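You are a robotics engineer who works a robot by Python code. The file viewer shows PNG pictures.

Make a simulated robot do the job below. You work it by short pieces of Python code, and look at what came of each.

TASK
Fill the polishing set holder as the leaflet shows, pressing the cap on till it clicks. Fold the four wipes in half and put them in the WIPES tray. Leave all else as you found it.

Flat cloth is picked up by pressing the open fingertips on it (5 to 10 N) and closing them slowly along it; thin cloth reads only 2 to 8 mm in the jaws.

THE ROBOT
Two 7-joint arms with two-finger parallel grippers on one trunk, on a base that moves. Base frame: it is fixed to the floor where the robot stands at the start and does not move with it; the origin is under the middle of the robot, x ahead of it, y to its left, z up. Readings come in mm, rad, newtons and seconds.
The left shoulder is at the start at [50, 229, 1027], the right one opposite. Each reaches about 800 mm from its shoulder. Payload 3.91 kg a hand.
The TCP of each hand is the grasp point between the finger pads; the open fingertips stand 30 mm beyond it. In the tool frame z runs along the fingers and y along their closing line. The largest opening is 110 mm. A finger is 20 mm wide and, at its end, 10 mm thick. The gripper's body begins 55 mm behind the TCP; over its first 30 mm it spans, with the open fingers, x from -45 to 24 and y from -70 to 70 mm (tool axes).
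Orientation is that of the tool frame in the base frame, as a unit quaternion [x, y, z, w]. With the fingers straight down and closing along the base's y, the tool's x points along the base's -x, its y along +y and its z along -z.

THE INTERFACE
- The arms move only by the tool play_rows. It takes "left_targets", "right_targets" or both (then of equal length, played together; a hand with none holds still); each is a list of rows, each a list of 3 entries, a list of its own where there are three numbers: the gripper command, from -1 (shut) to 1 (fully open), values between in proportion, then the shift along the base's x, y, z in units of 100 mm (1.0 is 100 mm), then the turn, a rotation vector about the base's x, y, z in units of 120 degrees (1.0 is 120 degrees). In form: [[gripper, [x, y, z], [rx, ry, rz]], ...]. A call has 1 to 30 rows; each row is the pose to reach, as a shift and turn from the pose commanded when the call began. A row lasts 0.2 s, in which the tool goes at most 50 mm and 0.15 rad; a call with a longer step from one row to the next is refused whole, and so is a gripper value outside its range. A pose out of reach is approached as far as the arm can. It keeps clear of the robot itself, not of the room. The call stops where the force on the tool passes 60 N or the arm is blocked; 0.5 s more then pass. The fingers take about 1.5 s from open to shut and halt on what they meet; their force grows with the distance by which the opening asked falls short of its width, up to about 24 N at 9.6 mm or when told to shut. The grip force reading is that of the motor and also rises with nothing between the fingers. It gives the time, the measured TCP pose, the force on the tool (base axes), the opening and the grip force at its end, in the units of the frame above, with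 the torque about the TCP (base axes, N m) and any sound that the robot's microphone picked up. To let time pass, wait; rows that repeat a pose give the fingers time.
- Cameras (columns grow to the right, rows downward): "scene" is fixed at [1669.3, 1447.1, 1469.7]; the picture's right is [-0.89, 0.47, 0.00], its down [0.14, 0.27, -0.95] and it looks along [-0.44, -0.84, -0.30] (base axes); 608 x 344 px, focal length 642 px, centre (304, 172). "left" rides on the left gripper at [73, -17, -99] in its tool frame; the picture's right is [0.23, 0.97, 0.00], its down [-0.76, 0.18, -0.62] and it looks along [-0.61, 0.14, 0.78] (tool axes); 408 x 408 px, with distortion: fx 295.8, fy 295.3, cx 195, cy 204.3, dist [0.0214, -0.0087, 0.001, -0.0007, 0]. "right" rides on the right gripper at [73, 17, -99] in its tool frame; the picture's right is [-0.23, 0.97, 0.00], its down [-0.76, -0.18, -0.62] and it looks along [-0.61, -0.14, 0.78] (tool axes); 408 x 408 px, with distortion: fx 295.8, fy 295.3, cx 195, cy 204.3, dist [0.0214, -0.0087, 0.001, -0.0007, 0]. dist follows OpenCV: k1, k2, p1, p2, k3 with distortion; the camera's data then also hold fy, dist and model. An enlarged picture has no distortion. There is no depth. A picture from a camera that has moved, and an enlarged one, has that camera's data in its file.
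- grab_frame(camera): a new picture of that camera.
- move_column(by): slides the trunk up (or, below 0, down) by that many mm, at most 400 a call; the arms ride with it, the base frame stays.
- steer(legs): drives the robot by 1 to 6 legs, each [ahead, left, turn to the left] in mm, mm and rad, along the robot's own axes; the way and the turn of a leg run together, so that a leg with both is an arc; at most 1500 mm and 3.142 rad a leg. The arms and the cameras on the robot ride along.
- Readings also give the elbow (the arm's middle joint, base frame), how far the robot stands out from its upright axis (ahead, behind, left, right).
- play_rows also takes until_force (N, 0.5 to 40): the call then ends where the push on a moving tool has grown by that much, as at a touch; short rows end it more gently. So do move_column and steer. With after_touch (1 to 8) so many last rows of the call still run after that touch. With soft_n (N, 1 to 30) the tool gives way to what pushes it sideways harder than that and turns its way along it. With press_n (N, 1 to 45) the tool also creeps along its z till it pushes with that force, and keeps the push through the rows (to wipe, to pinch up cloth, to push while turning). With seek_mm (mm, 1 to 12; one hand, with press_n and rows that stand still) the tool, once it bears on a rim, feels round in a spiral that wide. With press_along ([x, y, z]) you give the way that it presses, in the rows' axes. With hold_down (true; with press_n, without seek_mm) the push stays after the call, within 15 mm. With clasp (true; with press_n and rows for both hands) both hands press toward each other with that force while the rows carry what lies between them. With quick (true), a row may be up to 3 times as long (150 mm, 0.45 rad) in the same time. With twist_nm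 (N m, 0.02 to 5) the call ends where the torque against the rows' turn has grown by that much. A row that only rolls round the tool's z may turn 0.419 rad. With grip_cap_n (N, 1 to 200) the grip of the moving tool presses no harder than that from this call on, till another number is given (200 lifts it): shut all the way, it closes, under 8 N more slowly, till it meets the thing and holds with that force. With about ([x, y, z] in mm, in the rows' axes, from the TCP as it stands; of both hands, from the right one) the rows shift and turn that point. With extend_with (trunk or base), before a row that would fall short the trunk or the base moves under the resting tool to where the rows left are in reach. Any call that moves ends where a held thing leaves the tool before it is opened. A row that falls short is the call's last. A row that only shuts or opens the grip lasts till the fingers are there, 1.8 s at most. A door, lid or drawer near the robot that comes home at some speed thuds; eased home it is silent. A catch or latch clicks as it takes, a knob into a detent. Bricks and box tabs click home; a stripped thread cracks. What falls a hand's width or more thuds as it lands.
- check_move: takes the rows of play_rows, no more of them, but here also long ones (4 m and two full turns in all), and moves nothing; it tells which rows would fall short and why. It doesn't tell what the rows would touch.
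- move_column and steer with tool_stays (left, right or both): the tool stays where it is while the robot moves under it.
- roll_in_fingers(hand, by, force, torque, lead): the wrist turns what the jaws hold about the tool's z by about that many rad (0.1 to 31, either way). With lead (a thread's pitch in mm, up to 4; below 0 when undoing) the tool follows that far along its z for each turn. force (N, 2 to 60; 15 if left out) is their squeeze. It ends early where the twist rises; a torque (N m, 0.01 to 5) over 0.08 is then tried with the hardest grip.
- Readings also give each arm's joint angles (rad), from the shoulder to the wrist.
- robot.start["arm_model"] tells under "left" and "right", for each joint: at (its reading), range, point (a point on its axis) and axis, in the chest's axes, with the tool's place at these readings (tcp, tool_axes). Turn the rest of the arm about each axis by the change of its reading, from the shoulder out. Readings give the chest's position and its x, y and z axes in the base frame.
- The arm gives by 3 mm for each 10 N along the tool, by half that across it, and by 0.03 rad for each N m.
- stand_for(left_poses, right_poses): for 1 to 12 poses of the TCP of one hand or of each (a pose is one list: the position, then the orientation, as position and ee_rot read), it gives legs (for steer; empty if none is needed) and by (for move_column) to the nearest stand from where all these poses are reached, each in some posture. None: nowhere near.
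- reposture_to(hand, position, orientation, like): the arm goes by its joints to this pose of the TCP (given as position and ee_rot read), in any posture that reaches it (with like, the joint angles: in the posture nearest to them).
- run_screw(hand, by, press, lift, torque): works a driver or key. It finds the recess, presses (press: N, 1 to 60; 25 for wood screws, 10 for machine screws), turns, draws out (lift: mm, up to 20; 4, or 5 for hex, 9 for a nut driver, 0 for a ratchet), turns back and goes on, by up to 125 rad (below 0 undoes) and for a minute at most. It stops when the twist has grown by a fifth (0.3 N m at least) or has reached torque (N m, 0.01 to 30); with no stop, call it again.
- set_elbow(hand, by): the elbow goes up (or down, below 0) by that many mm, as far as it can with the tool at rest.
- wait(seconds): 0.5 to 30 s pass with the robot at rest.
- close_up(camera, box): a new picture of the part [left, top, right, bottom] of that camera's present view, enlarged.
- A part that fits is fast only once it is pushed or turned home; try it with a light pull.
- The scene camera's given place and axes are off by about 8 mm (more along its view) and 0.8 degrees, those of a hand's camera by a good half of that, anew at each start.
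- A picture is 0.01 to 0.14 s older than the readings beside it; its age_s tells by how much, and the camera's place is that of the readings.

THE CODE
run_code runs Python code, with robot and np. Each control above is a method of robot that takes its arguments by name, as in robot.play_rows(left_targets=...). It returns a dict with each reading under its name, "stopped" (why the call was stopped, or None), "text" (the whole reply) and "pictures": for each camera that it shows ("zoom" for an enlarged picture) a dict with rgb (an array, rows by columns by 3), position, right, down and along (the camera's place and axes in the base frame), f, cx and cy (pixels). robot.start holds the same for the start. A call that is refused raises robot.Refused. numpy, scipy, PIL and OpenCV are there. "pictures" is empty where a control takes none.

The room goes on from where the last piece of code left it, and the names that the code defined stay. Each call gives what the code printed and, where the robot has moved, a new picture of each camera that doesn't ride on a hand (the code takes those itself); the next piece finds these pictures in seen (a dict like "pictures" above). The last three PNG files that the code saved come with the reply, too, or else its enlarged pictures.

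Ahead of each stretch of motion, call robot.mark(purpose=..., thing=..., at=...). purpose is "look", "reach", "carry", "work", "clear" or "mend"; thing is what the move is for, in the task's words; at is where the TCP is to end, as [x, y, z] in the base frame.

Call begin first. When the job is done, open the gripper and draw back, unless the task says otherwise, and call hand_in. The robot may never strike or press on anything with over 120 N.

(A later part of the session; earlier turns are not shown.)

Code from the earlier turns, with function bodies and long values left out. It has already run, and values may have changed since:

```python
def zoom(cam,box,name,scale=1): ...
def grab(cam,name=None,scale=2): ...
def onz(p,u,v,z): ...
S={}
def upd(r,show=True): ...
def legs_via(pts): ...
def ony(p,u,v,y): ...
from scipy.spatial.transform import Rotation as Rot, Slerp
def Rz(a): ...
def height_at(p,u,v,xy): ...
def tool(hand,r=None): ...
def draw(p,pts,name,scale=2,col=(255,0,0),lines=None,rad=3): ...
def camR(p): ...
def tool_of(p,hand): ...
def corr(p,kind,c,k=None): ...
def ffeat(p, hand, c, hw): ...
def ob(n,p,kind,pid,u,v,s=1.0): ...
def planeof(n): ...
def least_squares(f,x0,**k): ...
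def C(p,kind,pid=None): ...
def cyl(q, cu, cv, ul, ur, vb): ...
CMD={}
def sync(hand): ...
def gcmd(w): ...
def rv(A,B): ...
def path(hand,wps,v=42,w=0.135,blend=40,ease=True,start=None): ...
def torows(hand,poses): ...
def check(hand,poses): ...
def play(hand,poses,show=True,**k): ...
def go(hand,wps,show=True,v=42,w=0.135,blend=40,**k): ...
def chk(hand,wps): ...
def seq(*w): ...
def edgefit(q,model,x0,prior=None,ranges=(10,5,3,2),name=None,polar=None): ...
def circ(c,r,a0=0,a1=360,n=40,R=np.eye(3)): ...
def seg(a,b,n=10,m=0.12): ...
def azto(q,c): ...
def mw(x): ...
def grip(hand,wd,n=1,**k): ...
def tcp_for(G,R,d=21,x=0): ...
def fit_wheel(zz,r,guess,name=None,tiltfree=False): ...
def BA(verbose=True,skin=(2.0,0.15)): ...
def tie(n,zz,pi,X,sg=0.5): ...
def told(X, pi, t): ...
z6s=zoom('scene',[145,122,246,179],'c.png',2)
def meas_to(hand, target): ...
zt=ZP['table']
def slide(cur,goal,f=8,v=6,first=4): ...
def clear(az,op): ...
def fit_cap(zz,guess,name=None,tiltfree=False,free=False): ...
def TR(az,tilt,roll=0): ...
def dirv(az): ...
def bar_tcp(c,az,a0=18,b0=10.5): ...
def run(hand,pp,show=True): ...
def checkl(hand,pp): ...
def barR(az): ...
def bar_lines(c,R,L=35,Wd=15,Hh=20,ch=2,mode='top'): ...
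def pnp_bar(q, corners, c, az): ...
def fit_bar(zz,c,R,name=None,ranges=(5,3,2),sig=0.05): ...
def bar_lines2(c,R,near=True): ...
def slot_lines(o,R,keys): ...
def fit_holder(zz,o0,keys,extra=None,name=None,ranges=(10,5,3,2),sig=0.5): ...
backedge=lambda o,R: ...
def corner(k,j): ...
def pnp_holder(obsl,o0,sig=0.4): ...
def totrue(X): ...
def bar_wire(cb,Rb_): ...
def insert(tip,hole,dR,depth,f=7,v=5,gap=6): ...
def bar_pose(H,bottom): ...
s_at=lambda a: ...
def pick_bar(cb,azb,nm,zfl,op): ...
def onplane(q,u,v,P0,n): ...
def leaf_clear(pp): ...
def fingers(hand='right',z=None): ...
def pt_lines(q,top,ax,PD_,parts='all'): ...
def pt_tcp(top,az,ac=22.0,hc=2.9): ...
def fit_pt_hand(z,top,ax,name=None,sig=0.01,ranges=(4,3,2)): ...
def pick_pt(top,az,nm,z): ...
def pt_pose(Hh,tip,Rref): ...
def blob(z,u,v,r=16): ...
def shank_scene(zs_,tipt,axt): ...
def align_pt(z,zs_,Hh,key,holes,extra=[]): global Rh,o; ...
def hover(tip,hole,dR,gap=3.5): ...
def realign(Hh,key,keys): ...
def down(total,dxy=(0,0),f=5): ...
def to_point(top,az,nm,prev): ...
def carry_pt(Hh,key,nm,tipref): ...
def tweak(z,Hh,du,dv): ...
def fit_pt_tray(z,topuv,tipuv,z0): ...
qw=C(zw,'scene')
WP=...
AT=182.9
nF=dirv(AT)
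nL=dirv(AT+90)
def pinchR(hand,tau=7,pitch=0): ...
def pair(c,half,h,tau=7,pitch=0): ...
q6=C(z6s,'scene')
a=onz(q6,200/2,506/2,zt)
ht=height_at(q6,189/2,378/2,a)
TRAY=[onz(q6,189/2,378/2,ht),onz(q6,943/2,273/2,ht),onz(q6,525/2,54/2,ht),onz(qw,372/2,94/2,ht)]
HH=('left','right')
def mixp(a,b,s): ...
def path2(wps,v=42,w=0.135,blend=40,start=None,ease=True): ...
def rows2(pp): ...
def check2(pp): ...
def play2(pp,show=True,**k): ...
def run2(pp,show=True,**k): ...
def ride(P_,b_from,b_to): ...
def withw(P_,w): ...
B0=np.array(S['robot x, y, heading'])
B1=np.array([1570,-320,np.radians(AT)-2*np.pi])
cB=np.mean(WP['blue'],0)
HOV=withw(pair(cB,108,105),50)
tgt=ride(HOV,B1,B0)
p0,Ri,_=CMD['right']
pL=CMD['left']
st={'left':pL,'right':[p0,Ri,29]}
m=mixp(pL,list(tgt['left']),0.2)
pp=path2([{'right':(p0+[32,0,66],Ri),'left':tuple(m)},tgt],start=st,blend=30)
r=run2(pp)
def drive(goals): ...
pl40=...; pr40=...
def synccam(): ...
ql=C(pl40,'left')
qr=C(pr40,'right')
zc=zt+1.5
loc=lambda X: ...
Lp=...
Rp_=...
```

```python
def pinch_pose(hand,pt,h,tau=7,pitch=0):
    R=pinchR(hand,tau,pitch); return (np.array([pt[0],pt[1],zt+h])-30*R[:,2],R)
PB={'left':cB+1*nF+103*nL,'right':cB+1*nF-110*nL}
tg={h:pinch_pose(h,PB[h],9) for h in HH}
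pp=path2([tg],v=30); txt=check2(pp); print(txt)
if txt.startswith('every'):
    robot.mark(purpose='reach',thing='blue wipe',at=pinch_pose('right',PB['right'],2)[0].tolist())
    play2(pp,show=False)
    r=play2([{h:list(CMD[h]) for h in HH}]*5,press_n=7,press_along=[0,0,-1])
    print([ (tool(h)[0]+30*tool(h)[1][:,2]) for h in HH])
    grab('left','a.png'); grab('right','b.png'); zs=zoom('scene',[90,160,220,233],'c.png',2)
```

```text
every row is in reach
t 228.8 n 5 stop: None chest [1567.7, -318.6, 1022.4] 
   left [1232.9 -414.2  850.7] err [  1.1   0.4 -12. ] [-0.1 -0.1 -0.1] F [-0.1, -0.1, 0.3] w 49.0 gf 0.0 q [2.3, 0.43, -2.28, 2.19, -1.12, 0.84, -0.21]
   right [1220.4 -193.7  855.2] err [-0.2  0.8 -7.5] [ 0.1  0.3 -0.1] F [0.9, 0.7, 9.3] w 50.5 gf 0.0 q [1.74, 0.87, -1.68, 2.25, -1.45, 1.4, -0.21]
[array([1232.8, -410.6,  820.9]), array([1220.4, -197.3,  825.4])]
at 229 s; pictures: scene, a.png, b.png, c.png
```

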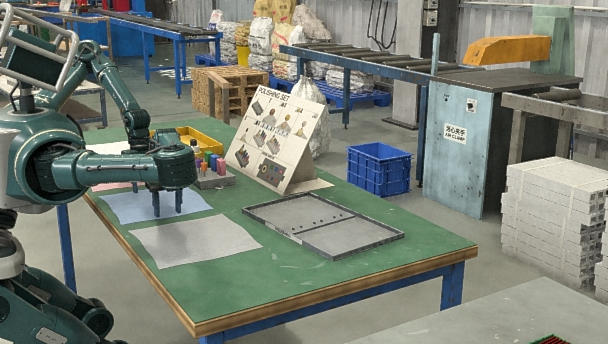

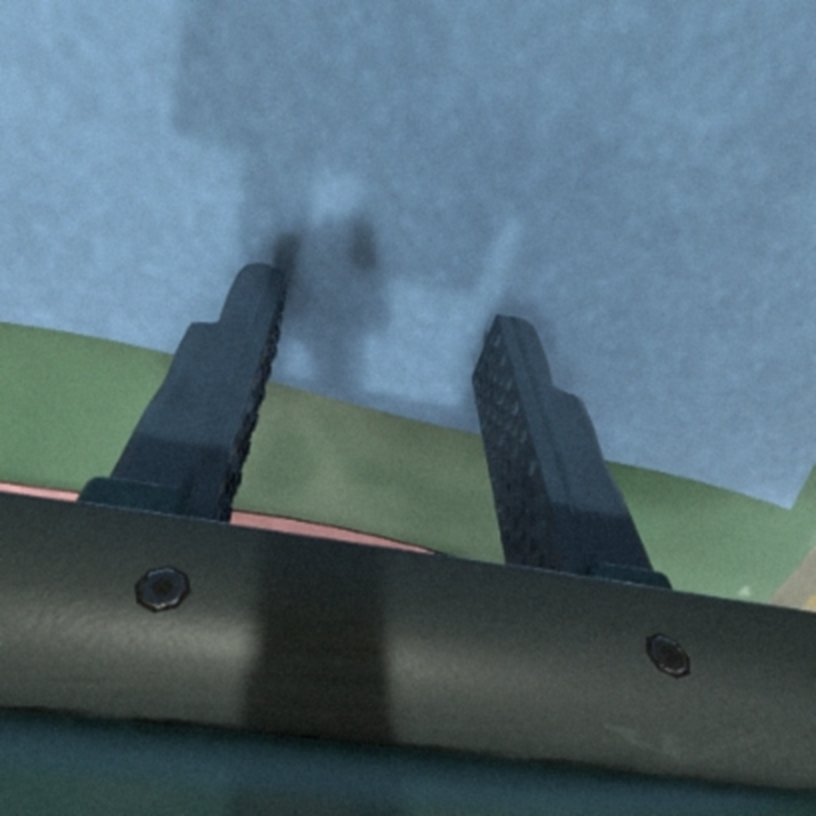

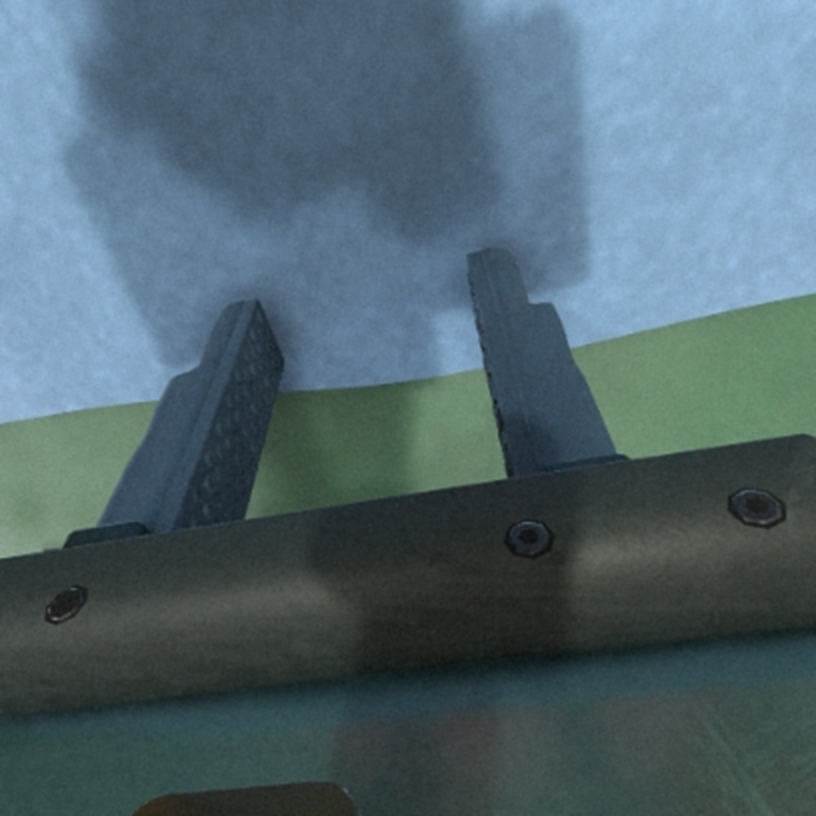

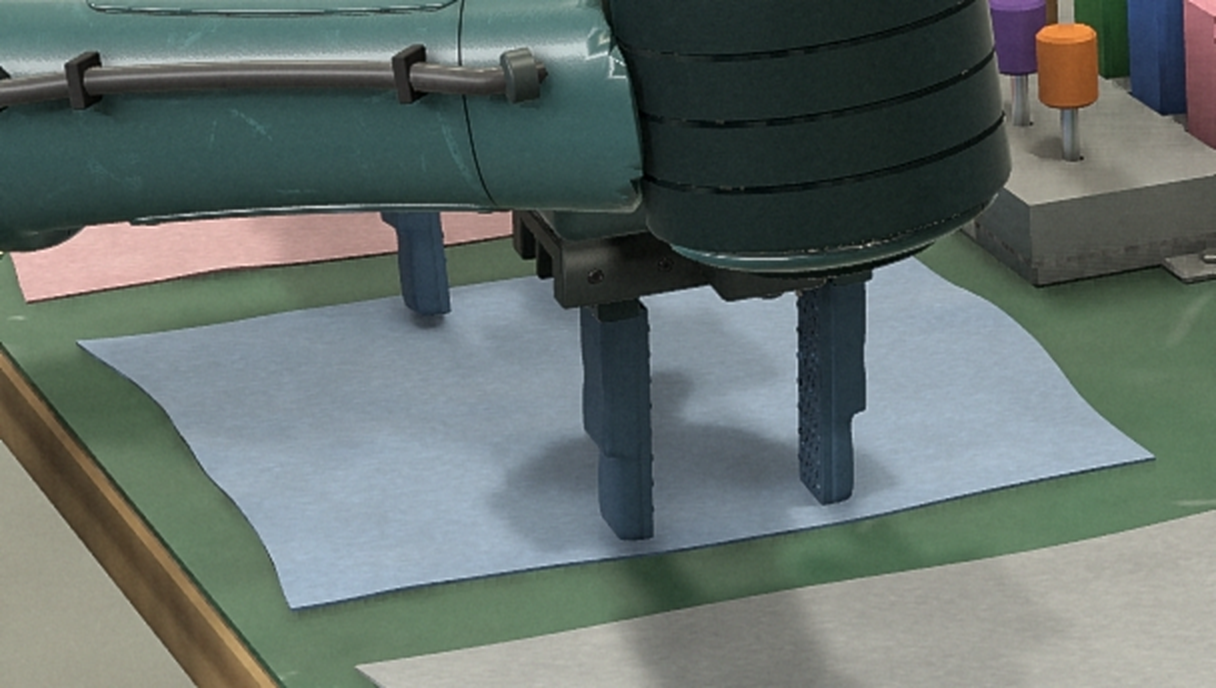

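```python
r=play('left',[list(CMD['left'])]*4,press_n=7.5,press_along=[0,0,-1]); print(r['right_force'],r.get('left_mean force'),[ (tool(h)[0]+30*tool(h)[1][:,2]) for h in HH])
```

```text
t 229.8 n 4 stop: None | left [1232.7 -413.8  849.3] err [-0.2  0.4 -1.4] [-0.1 -0.1  0.1] F [-0.3, -1.2, 8.9] w 49.0 gf 0.0 q [2.3, 0.43, -2.28, 2.18, -1.12, 0.84, -0.21] elb [1308.9, -675.0, 1204.1] chest [1568.0, -318.8, 1022.4]
    left joints allow a turn about the tool's z of: [2.967, -3.491] / stops so far: 1
[0.4, 0.7, 9.1] [0.0, -0.97, 6.15] [array([1232.6, -410.2,  819.5]), array([1220.4, -197.3,  825.4])]
at 230 s; pictures: scene
```

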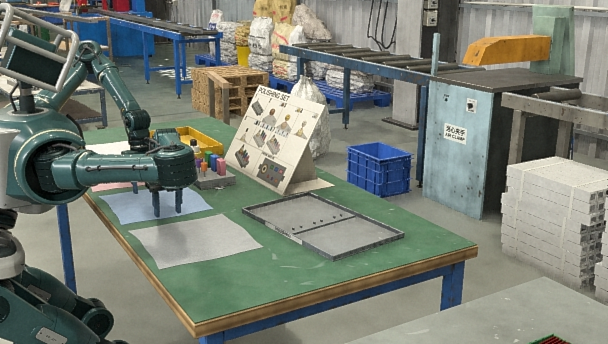

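```python
robot.mark(purpose='work',thing='blue wipe',at=tool('right')[0].tolist())
def closing(ws=(44,38,32,26,20,14,0),up=0.):
    return [{h:[CMD[h][0]+[0,0,up],CMD[h][1],float(w_)] for h in HH} for w_ in ws]
r=play2(closing())
grab('left','a.png'); grab('right','b.png'); zs=zoom('scene',[90,160,220,233],'c.png',2)
```

```text
t 237.4 n 7 stop: None chest [1567.9, -318.8, 1022.4] 
   left [1232.4 -413.5  849.3] err [-0.3  0.3  0. ] [ 0.3  0.  -0.1] F [1.3, 0.4, 6.9] w 5.5 gf 2.8 q [2.29, 0.44, -2.28, 2.18, -1.12, 0.84, -0.21]
   right [1220.8 -194.1  855.3] err [ 0.4 -0.4  0.1] [-0.6 -0.1  0. ] F [0.4, -1.6, 6.1] w 5.5 gf 2.8 q [1.74, 0.87, -1.67, 2.25, -1.45, 1.4, -0.21]
at 237 s; pictures: scene, a.png, b.png, c.png
```

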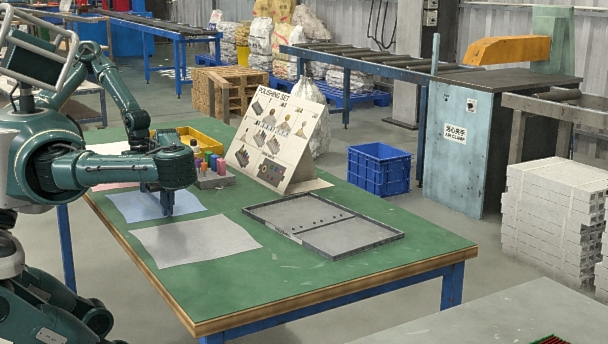

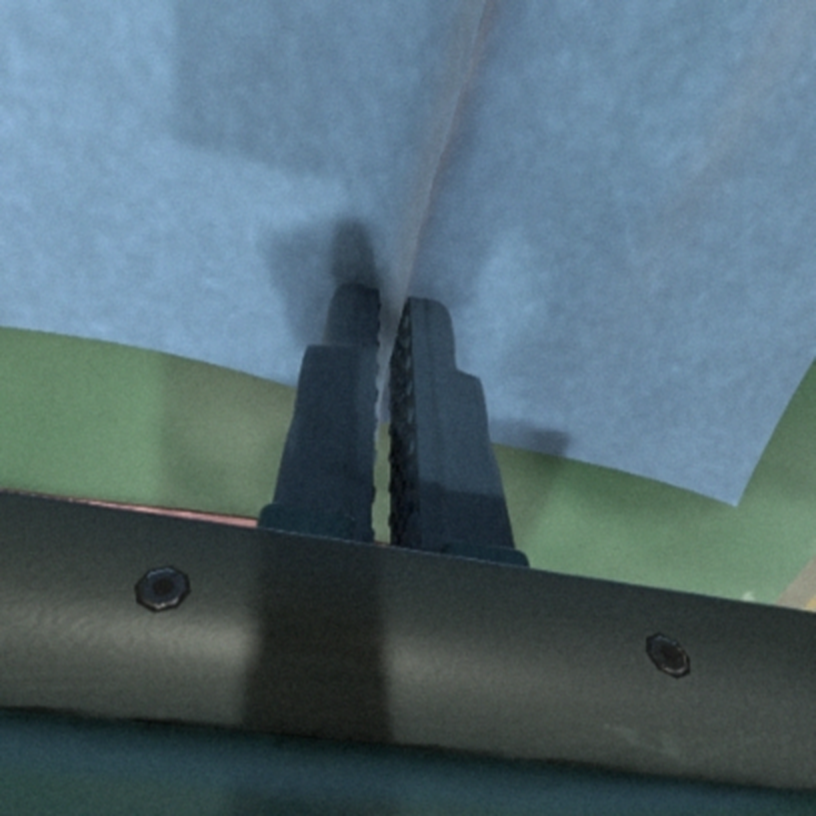

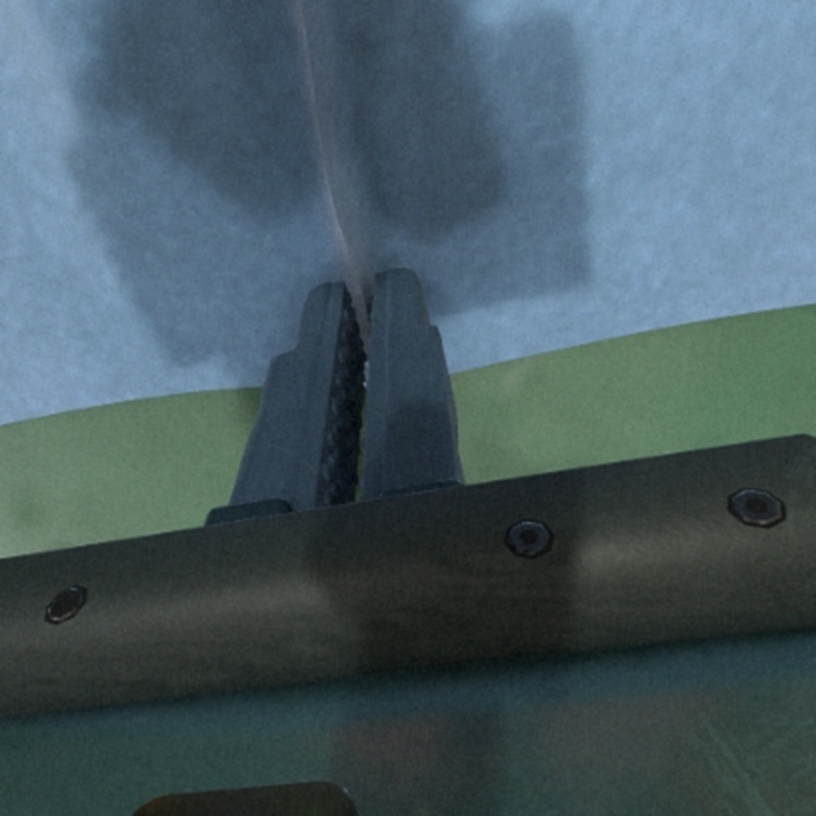

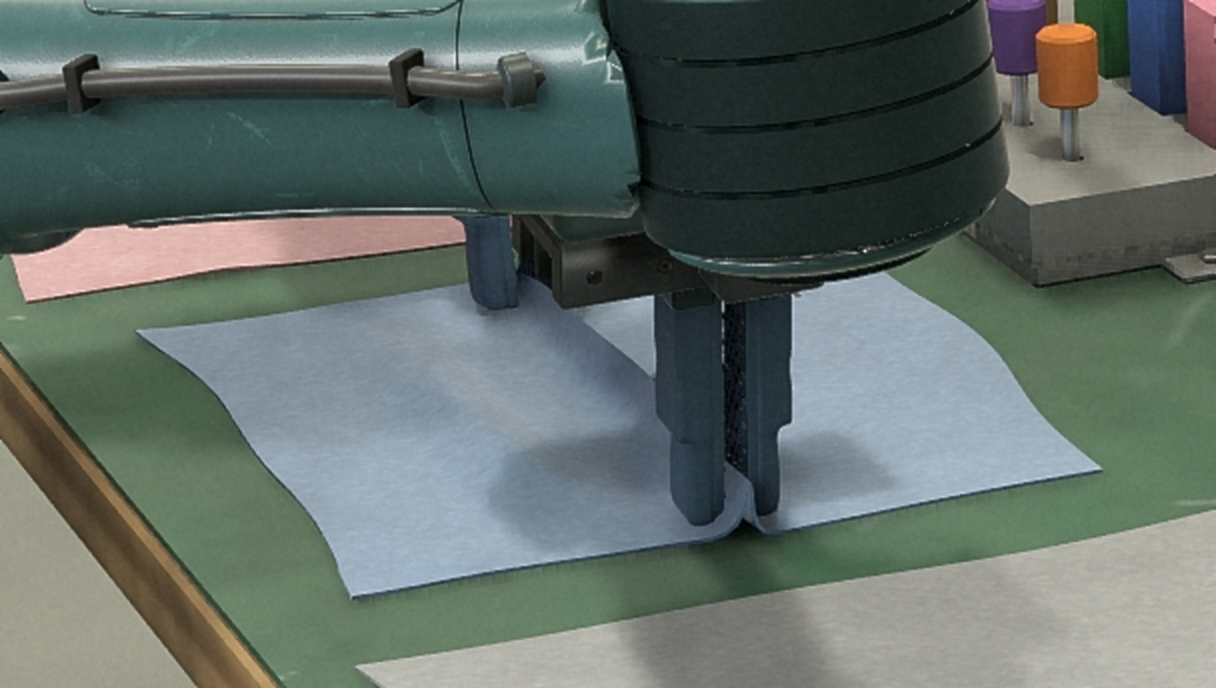

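```python
tg={h:(CMD[h][0]+[0,0,185],None) for h in HH}
pp=path2([tg],v=20); txt=check2(pp); print(txt)
if txt.startswith('every'):
    robot.mark(purpose='work',thing='blue wipe',at=tg['right'][0].tolist())
    play2(pp)
    grab('left','a.png'); grab('right','b.png'); zs=zoom('scene',[70,110,270,223],'c.png',2)
```

```text
every row is in reach
t 240.2 n 11 stop: None chest [1567.2, -318.6, 1020.9] 
   left [1232.4 -414.3 1031.8] err [-0.3 -0.5 -2.5] [-0.2  0.2  0.1] F [-0.1, 0.2, -0.2] w 2.5 gf 23.9 q [2.55, 0.54, -2.0, 1.96, -0.72, 1.33, -0.4]
   right [1221.  -194.2 1037. ] err [ 0.6 -0.5 -3.2] [-0.2 -0.4  0.2] F [-0.2, -0.9, -0.9] w 2.5 gf 23.4 q [2.05, 0.79, -1.41, 2.01, -1.0, 1.74, -0.25]
at 241 s; pictures: scene, a.png, b.png, c.png
```

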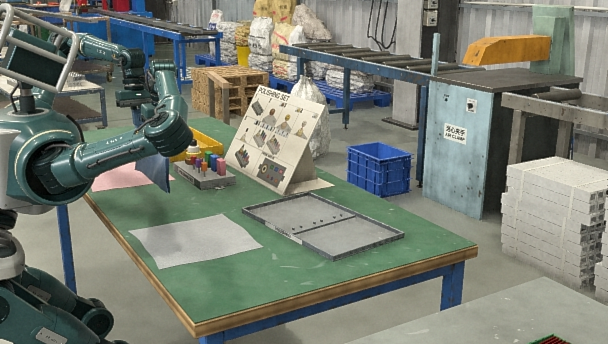

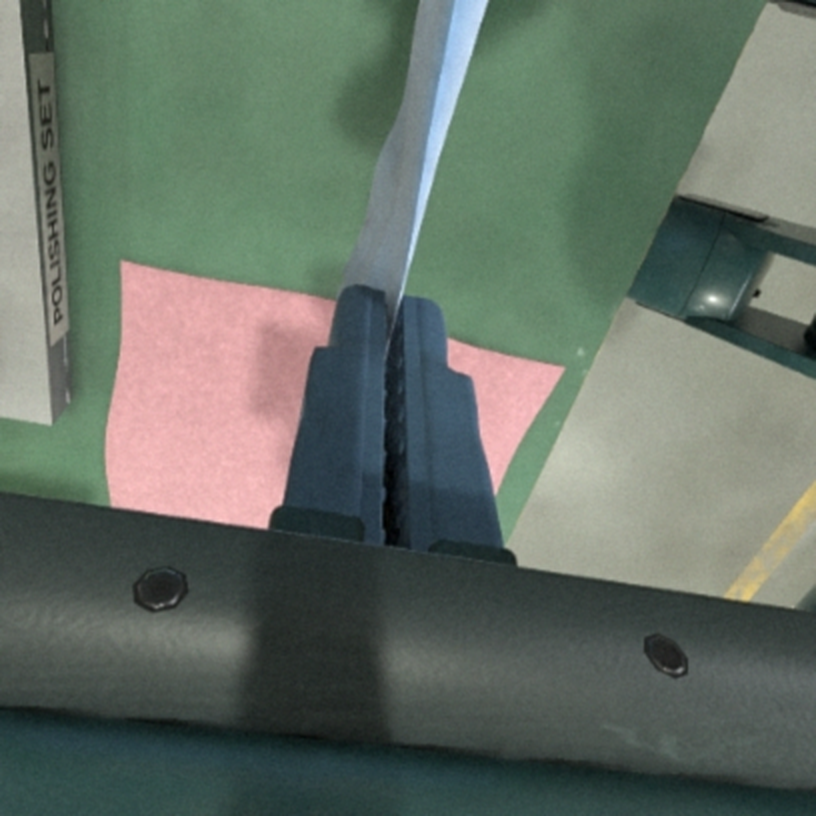

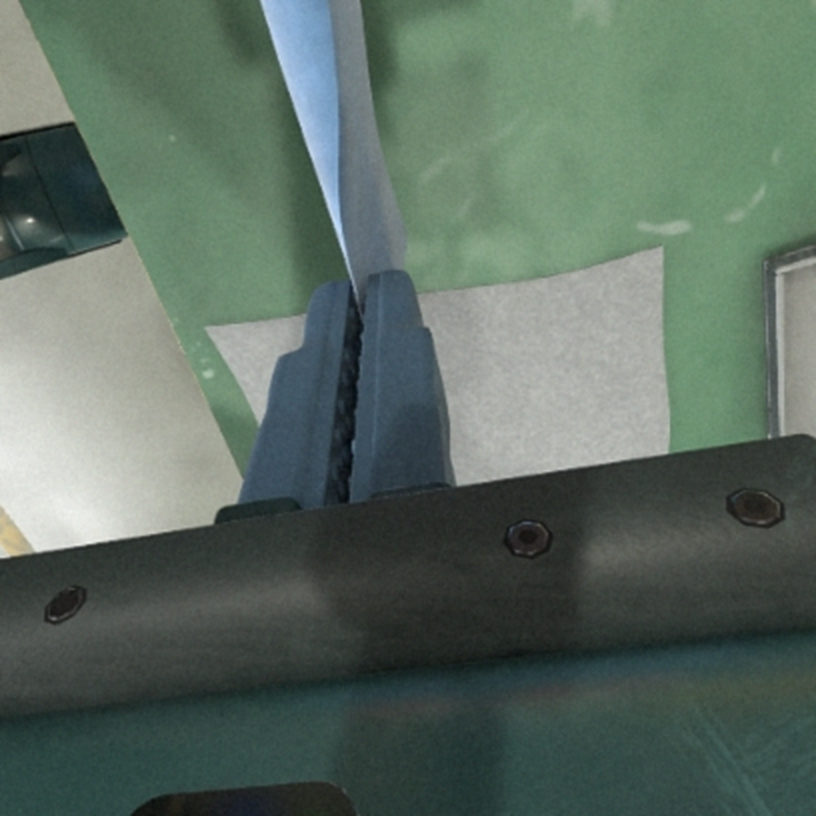

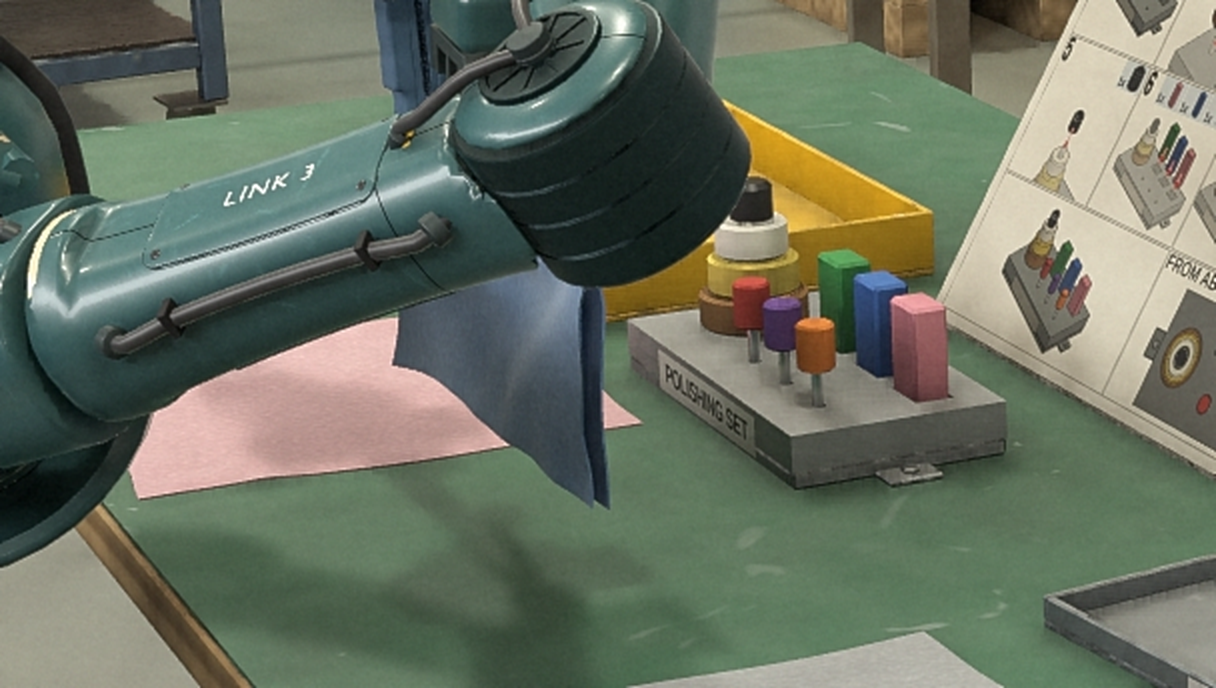

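```python
TC=np.array([990.6,-859.1,0]); BT=np.array([1594,-815,np.radians(AT)])
robot.mark(purpose='carry',thing='blue wipe',at=[1057,-752,864])
drive([BT]); synccam()
grab('left','a.png'); grab('right','b.png'); zs=zoom('scene',[70,90,270,203],'c.png',2)
def tips(): return {h:CMD[h][0]+30*CMD[h][1][:,2] for h in HH}
def hold(f,h,pitch,d,w=None,l=0):
    """both fingertips at forward f (from the tray's middle), height h over the table; d: left tip minus right tip"""
    c=TC+f*nF+l*nL+[0,0,zt+1.5+h]; out={}
    for hand,s in(('left',0.5),('right',-0.5)):
        R=pinchR(hand,7,pitch); tp=c+s*np.array([d[0],d[1],0])+([0,0,d[2]] if hand=='left' else 0)
        out[hand]=(tp-30*R[:,2],R,w)
    return out
tp=tips(); d=tp['left']-tp['right']; print(d, d@nF,d@nL); d=(d@nL-2)*nL+[0,0,-5.5]
W1=[hold(0,178,22,d),hold(80,170,35,d),hold(80,128,35,d)]
W2=[hold(52,100,35,d),hold(-50,16,35,d)]
pp=path2(W1+W2,v=30,blend=25); print(len(pp),check2(pp))
```

```text
t 246.2 stop None base [1594.6 -811.4] 183.0706328636018 chest [1596.8, -809.6, 1021.1] 
   left [1262.9 -907.5 1031.5] vs ridden [-0.4  3.2 -2.8] [-0.1  0.2 -0. ] w 2.5 F [-0.1, 0.4, 0.1]
   right [1249.8 -687.7 1036.6] vs ridden [ 1.2  3.  -3.6] [-0.2 -0.4 -0. ] w 2.5 F [-0.2, -0.5, -0.6]
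[  12.6 -212.6   -5.1] -1.8149245467431034 212.9326288567965
20 every row is in reach
at 246 s; pictures: scene, a.png, b.png, c.png
```

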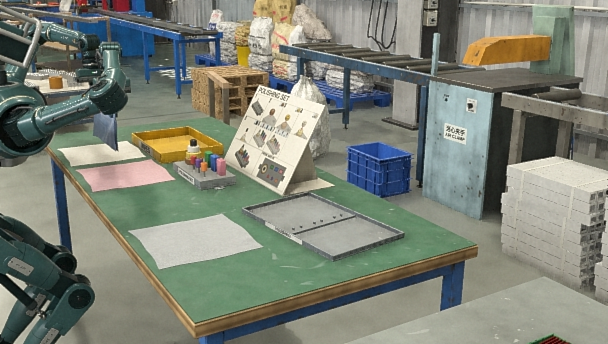

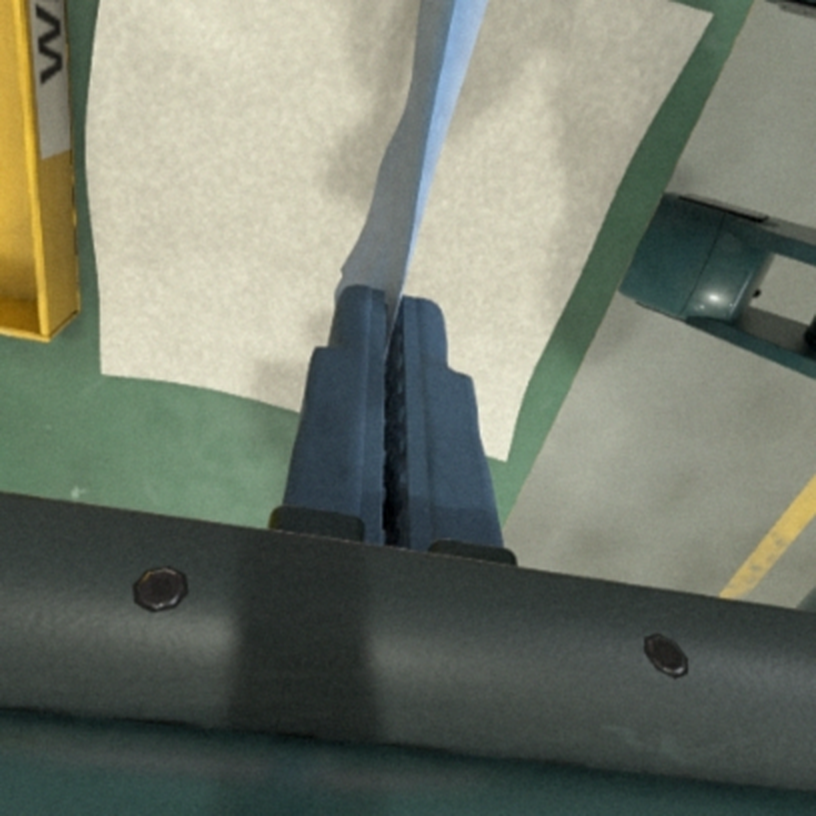

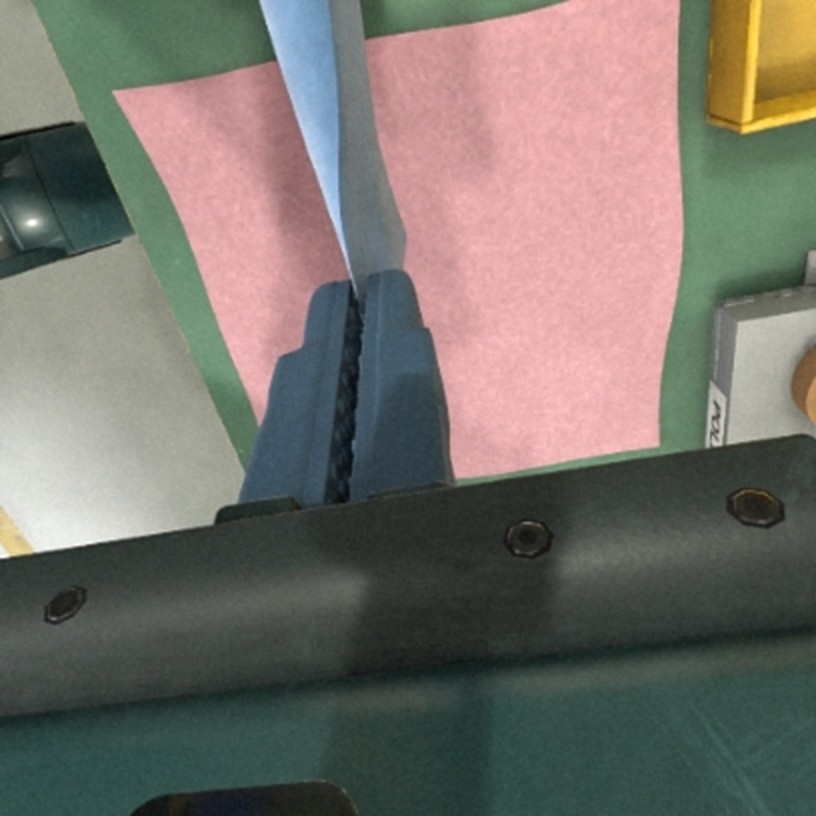

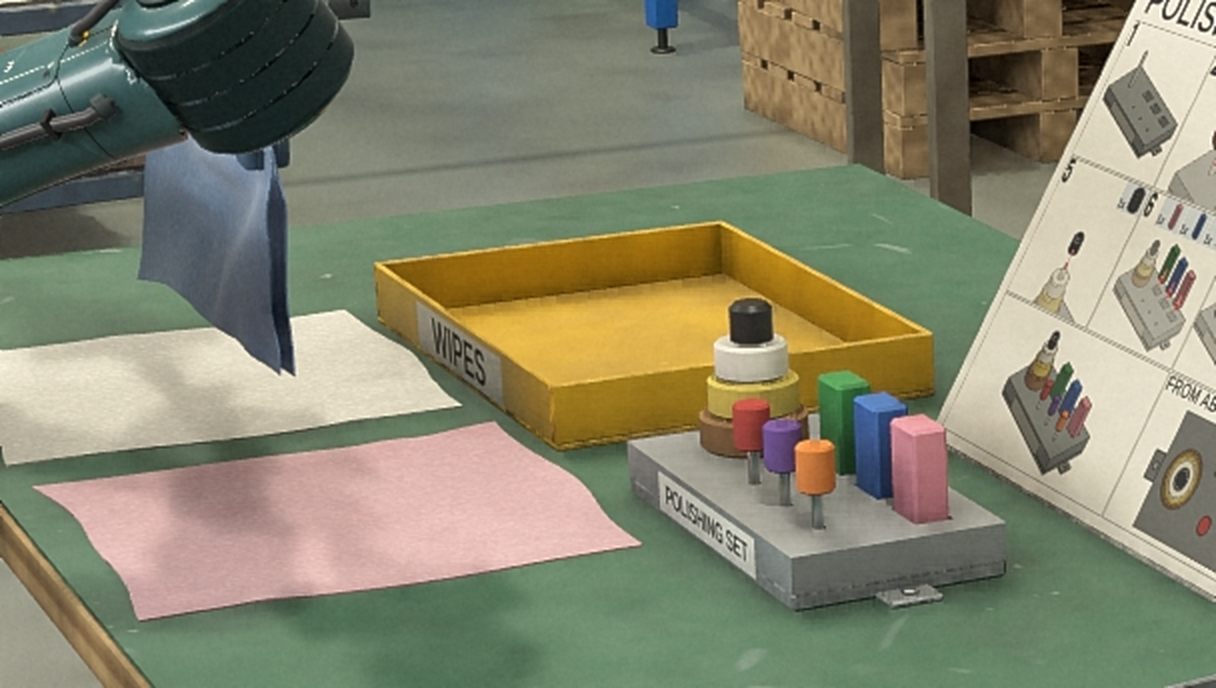

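```python
X=ony(C(zs,'scene'),288/2,376/2,tips()['right'][1]+21); print('lower corner',X,'hang',tips()['right'][2]-X[2])
ql=C(grab('left'),'left'); qr=C(grab('right'),'right'); print('tray corners',onz(ql,50/2,342/2,862.7),onz(qr,741/2,134/2,862.7),TRAY[3],TRAY[0])
W1=[hold(-10,180,20,d),hold(78,168,35,d),hold(78,132,35,d)]
pp=path2(W1,v=30,blend=30); print(len(pp),check2(pp))
play2(pp)
grab('left','a.png'); grab('right','b.png'); zs=zoom('scene',[110,85,260,170],'c.png',2)
```

```text
lower corner [1249.7 -670.4  890.5] hang 116.33059647437051
tray corners [ 1124.5 -1017.    862.7] [1099.5 -689.6  862.7] [ 1118.4 -1018.8   862.7] [1099.5 -684.8  862.7]
14 every row is in reach
t 249.6 n 14 stop: None chest [1597.0, -810.0, 1022.2] 
   left [ 934.9 -971.4  976.4] err [-0.4 -0.2  0.1] [-0.3 -0.1 -0.2] F [-0.3, 0.5, 0.5] w 2.5 gf 23.7 q [2.1, 0.33, -2.18, 1.18, -1.26, 0.87, -0.84]
   right [ 924.6 -753.5  982.4] err [ 0.4 -0.3  0.6] [0.1 0.3 0.1] F [-0.8, -0.3, -1.5] w 2.5 gf 24.2 q [1.81, 0.35, -1.61, 1.14, -1.74, 1.19, -0.76]
at 251 s; pictures: scene, a.png, b.png, c.png
```

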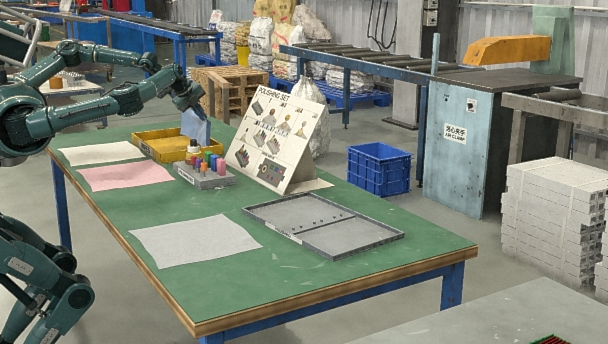

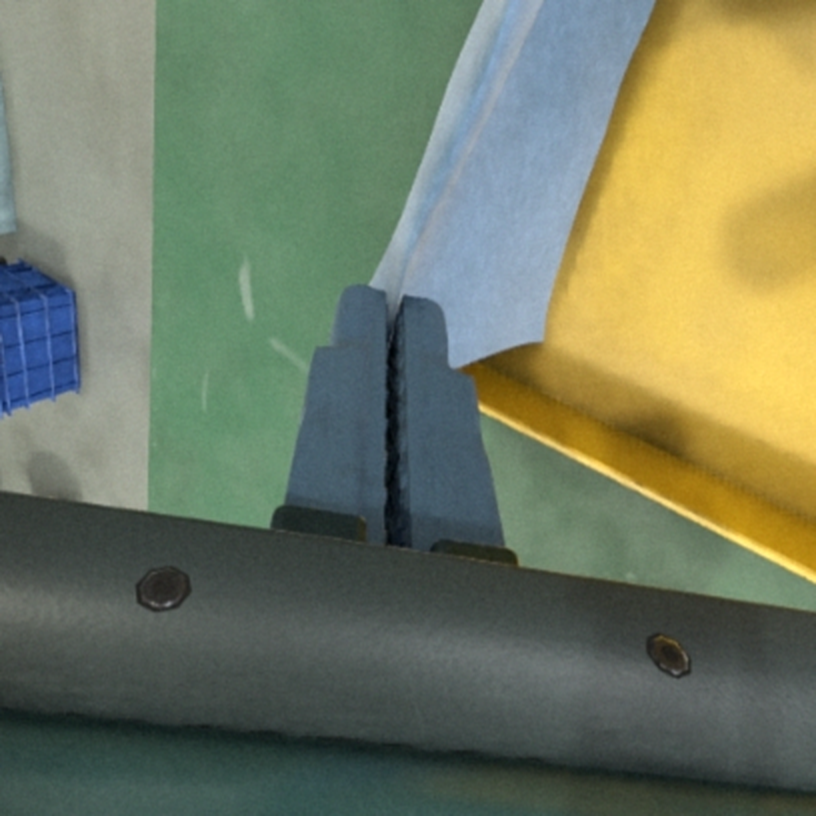

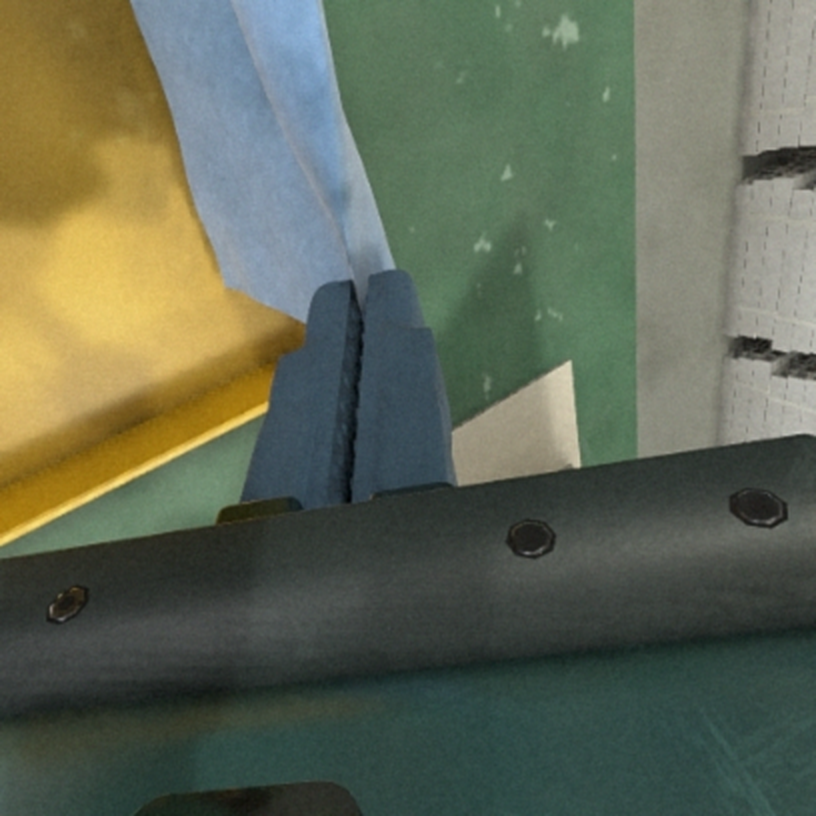

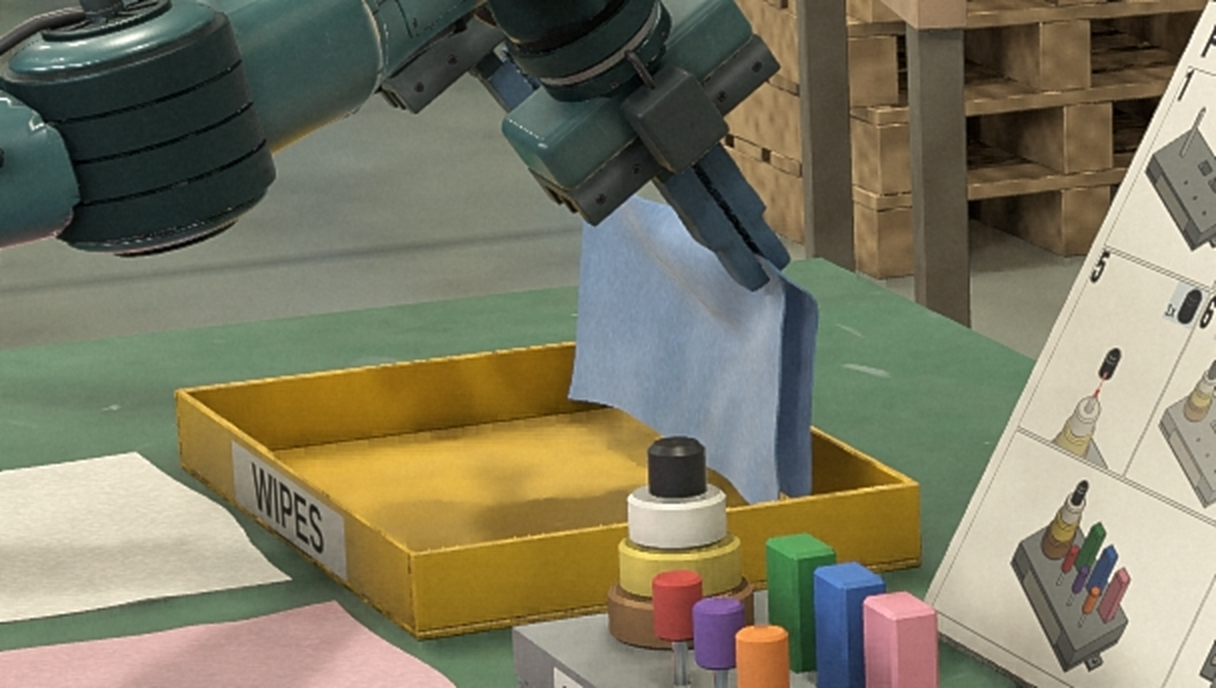

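```python
W2=[hold(52,104,35,d),hold(-52,17,35,d)]
pp=path2(W2,v=15,blend=15); print(len(pp),check2(pp))
play2(pp)
grab('left','a.png'); grab('right','b.png'); zs=zoom('scene',[110,100,240,173],'c.png',2)
```

```text
13 every row is in reach
t 254.0 n 13 stop: None chest [1597.0, -810.0, 1021.8] 
   left [1065.2 -965.1  861.7] err [ 0.1 -0.5  0.4] [ 0.2 -0.3  0.1] F [-0.3, 0.7, 0.5] w 2.5 gf 24.0 q [2.03, 0.61, -2.16, 1.89, -1.93, 0.86, -0.15]
   right [1053.8 -746.5  866.5] err [-0.3  0.1 -0.3] [0.4 0.1 0.1] F [-0.4, -0.5, -1.7] w 2.5 gf 24.2 q [1.73, 0.6, -1.76, 1.86, -2.05, 1.16, -0.21]
at 254 s; pictures: scene, a.png, b.png, c.png
```

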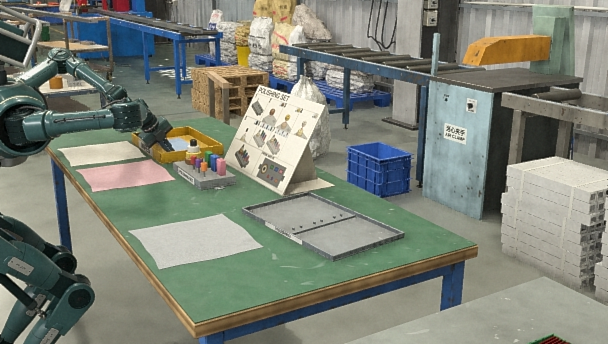

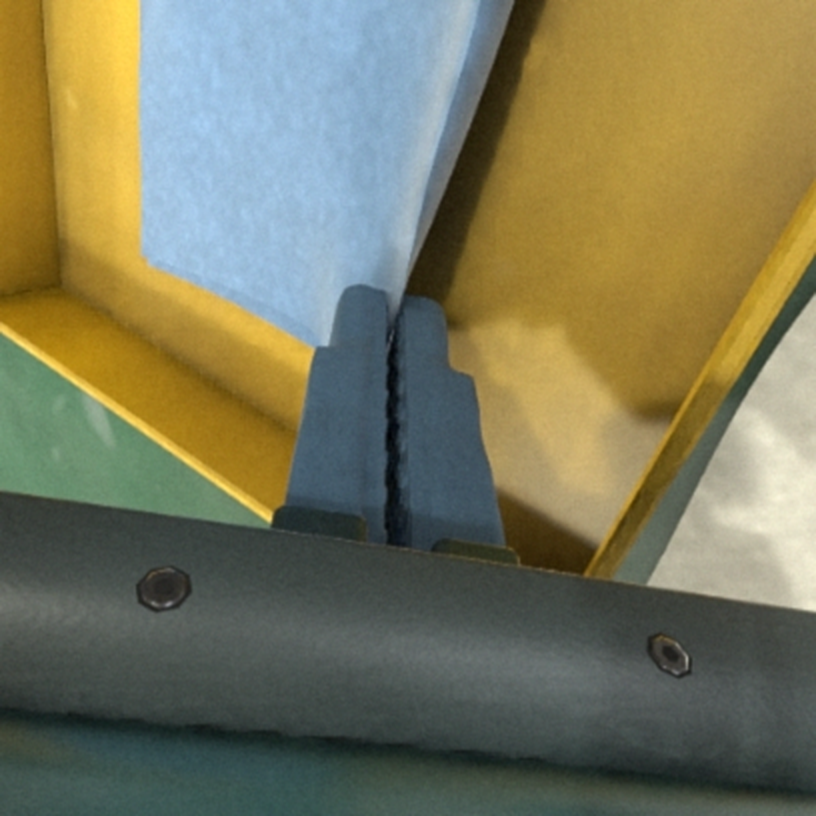

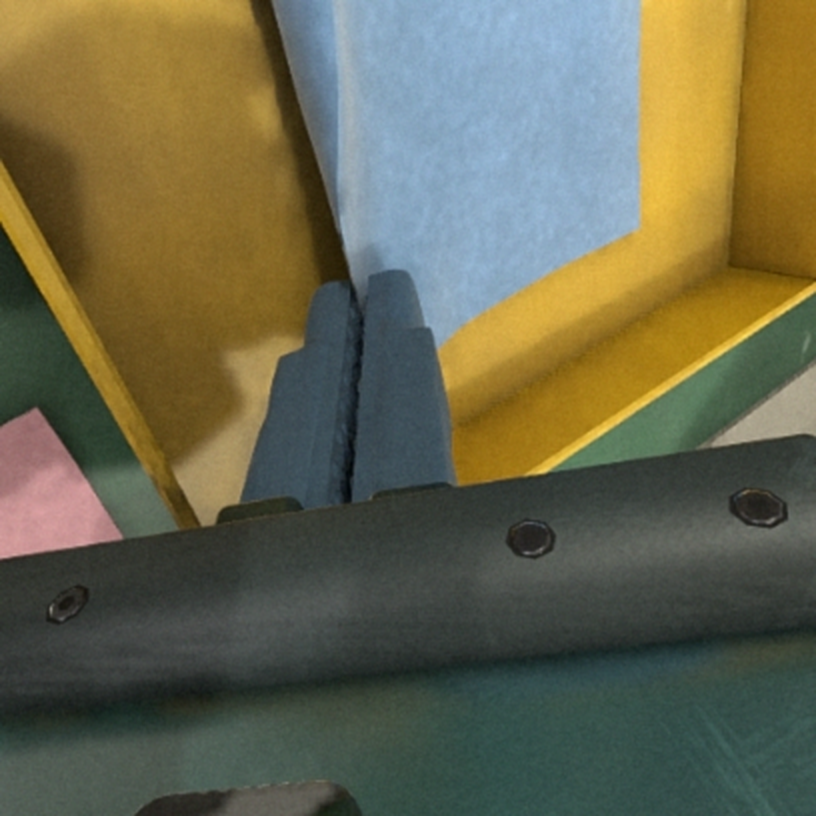

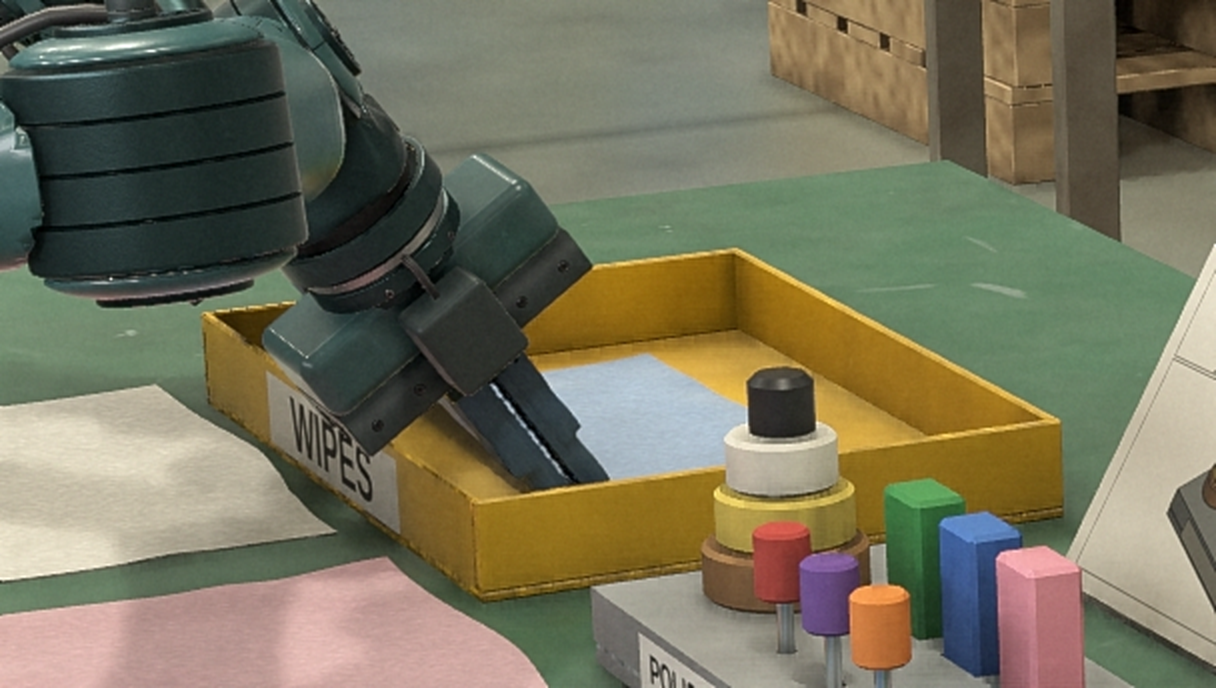

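```python
def open_rows(w): return [{h:[CMD[h][0],CMD[h][1],float(w)] for h in HH}]
robot.mark(purpose='clear',thing='blue wipe',at=hold(-110,110,20,d)['right'][0].tolist())
play2(open_rows(16),show=False)
pp=path2([hold(-76,36,35,d,18),hold(-105,115,18,d,40)],v=22,blend=12); print(check2(pp))
play2(pp)
pl41=grab('left','a.png'); pr41=grab('right','b.png'); zs=zoom('scene',[125,115,226,172],'c.png',2)
```

```text
every row is in reach
t 256.6 n 7 stop: None chest [1596.8, -809.9, 1021.1] 
   left [1110.7 -963.   963.5] err [ 0.5 -0.7  0.3] [ 0.2 -0.2 -0.2] F [-0.1, 0.3, 0.1] w 40.5 gf 0.1 q [2.2, 0.63, -2.0, 1.79, -1.29, 1.19, -0.52]
   right [1099.4 -745.   969.1] err [ 0.3 -0.7  0.4] [ 0.  -0.1  0.3] F [0.2, -0.5, -1.4] w 40.5 gf 0.1 q [1.9, 0.58, -1.58, 1.75, -1.51, 1.46, -0.41]
at 257 s; pictures: scene, a.png, b.png, c.png
```

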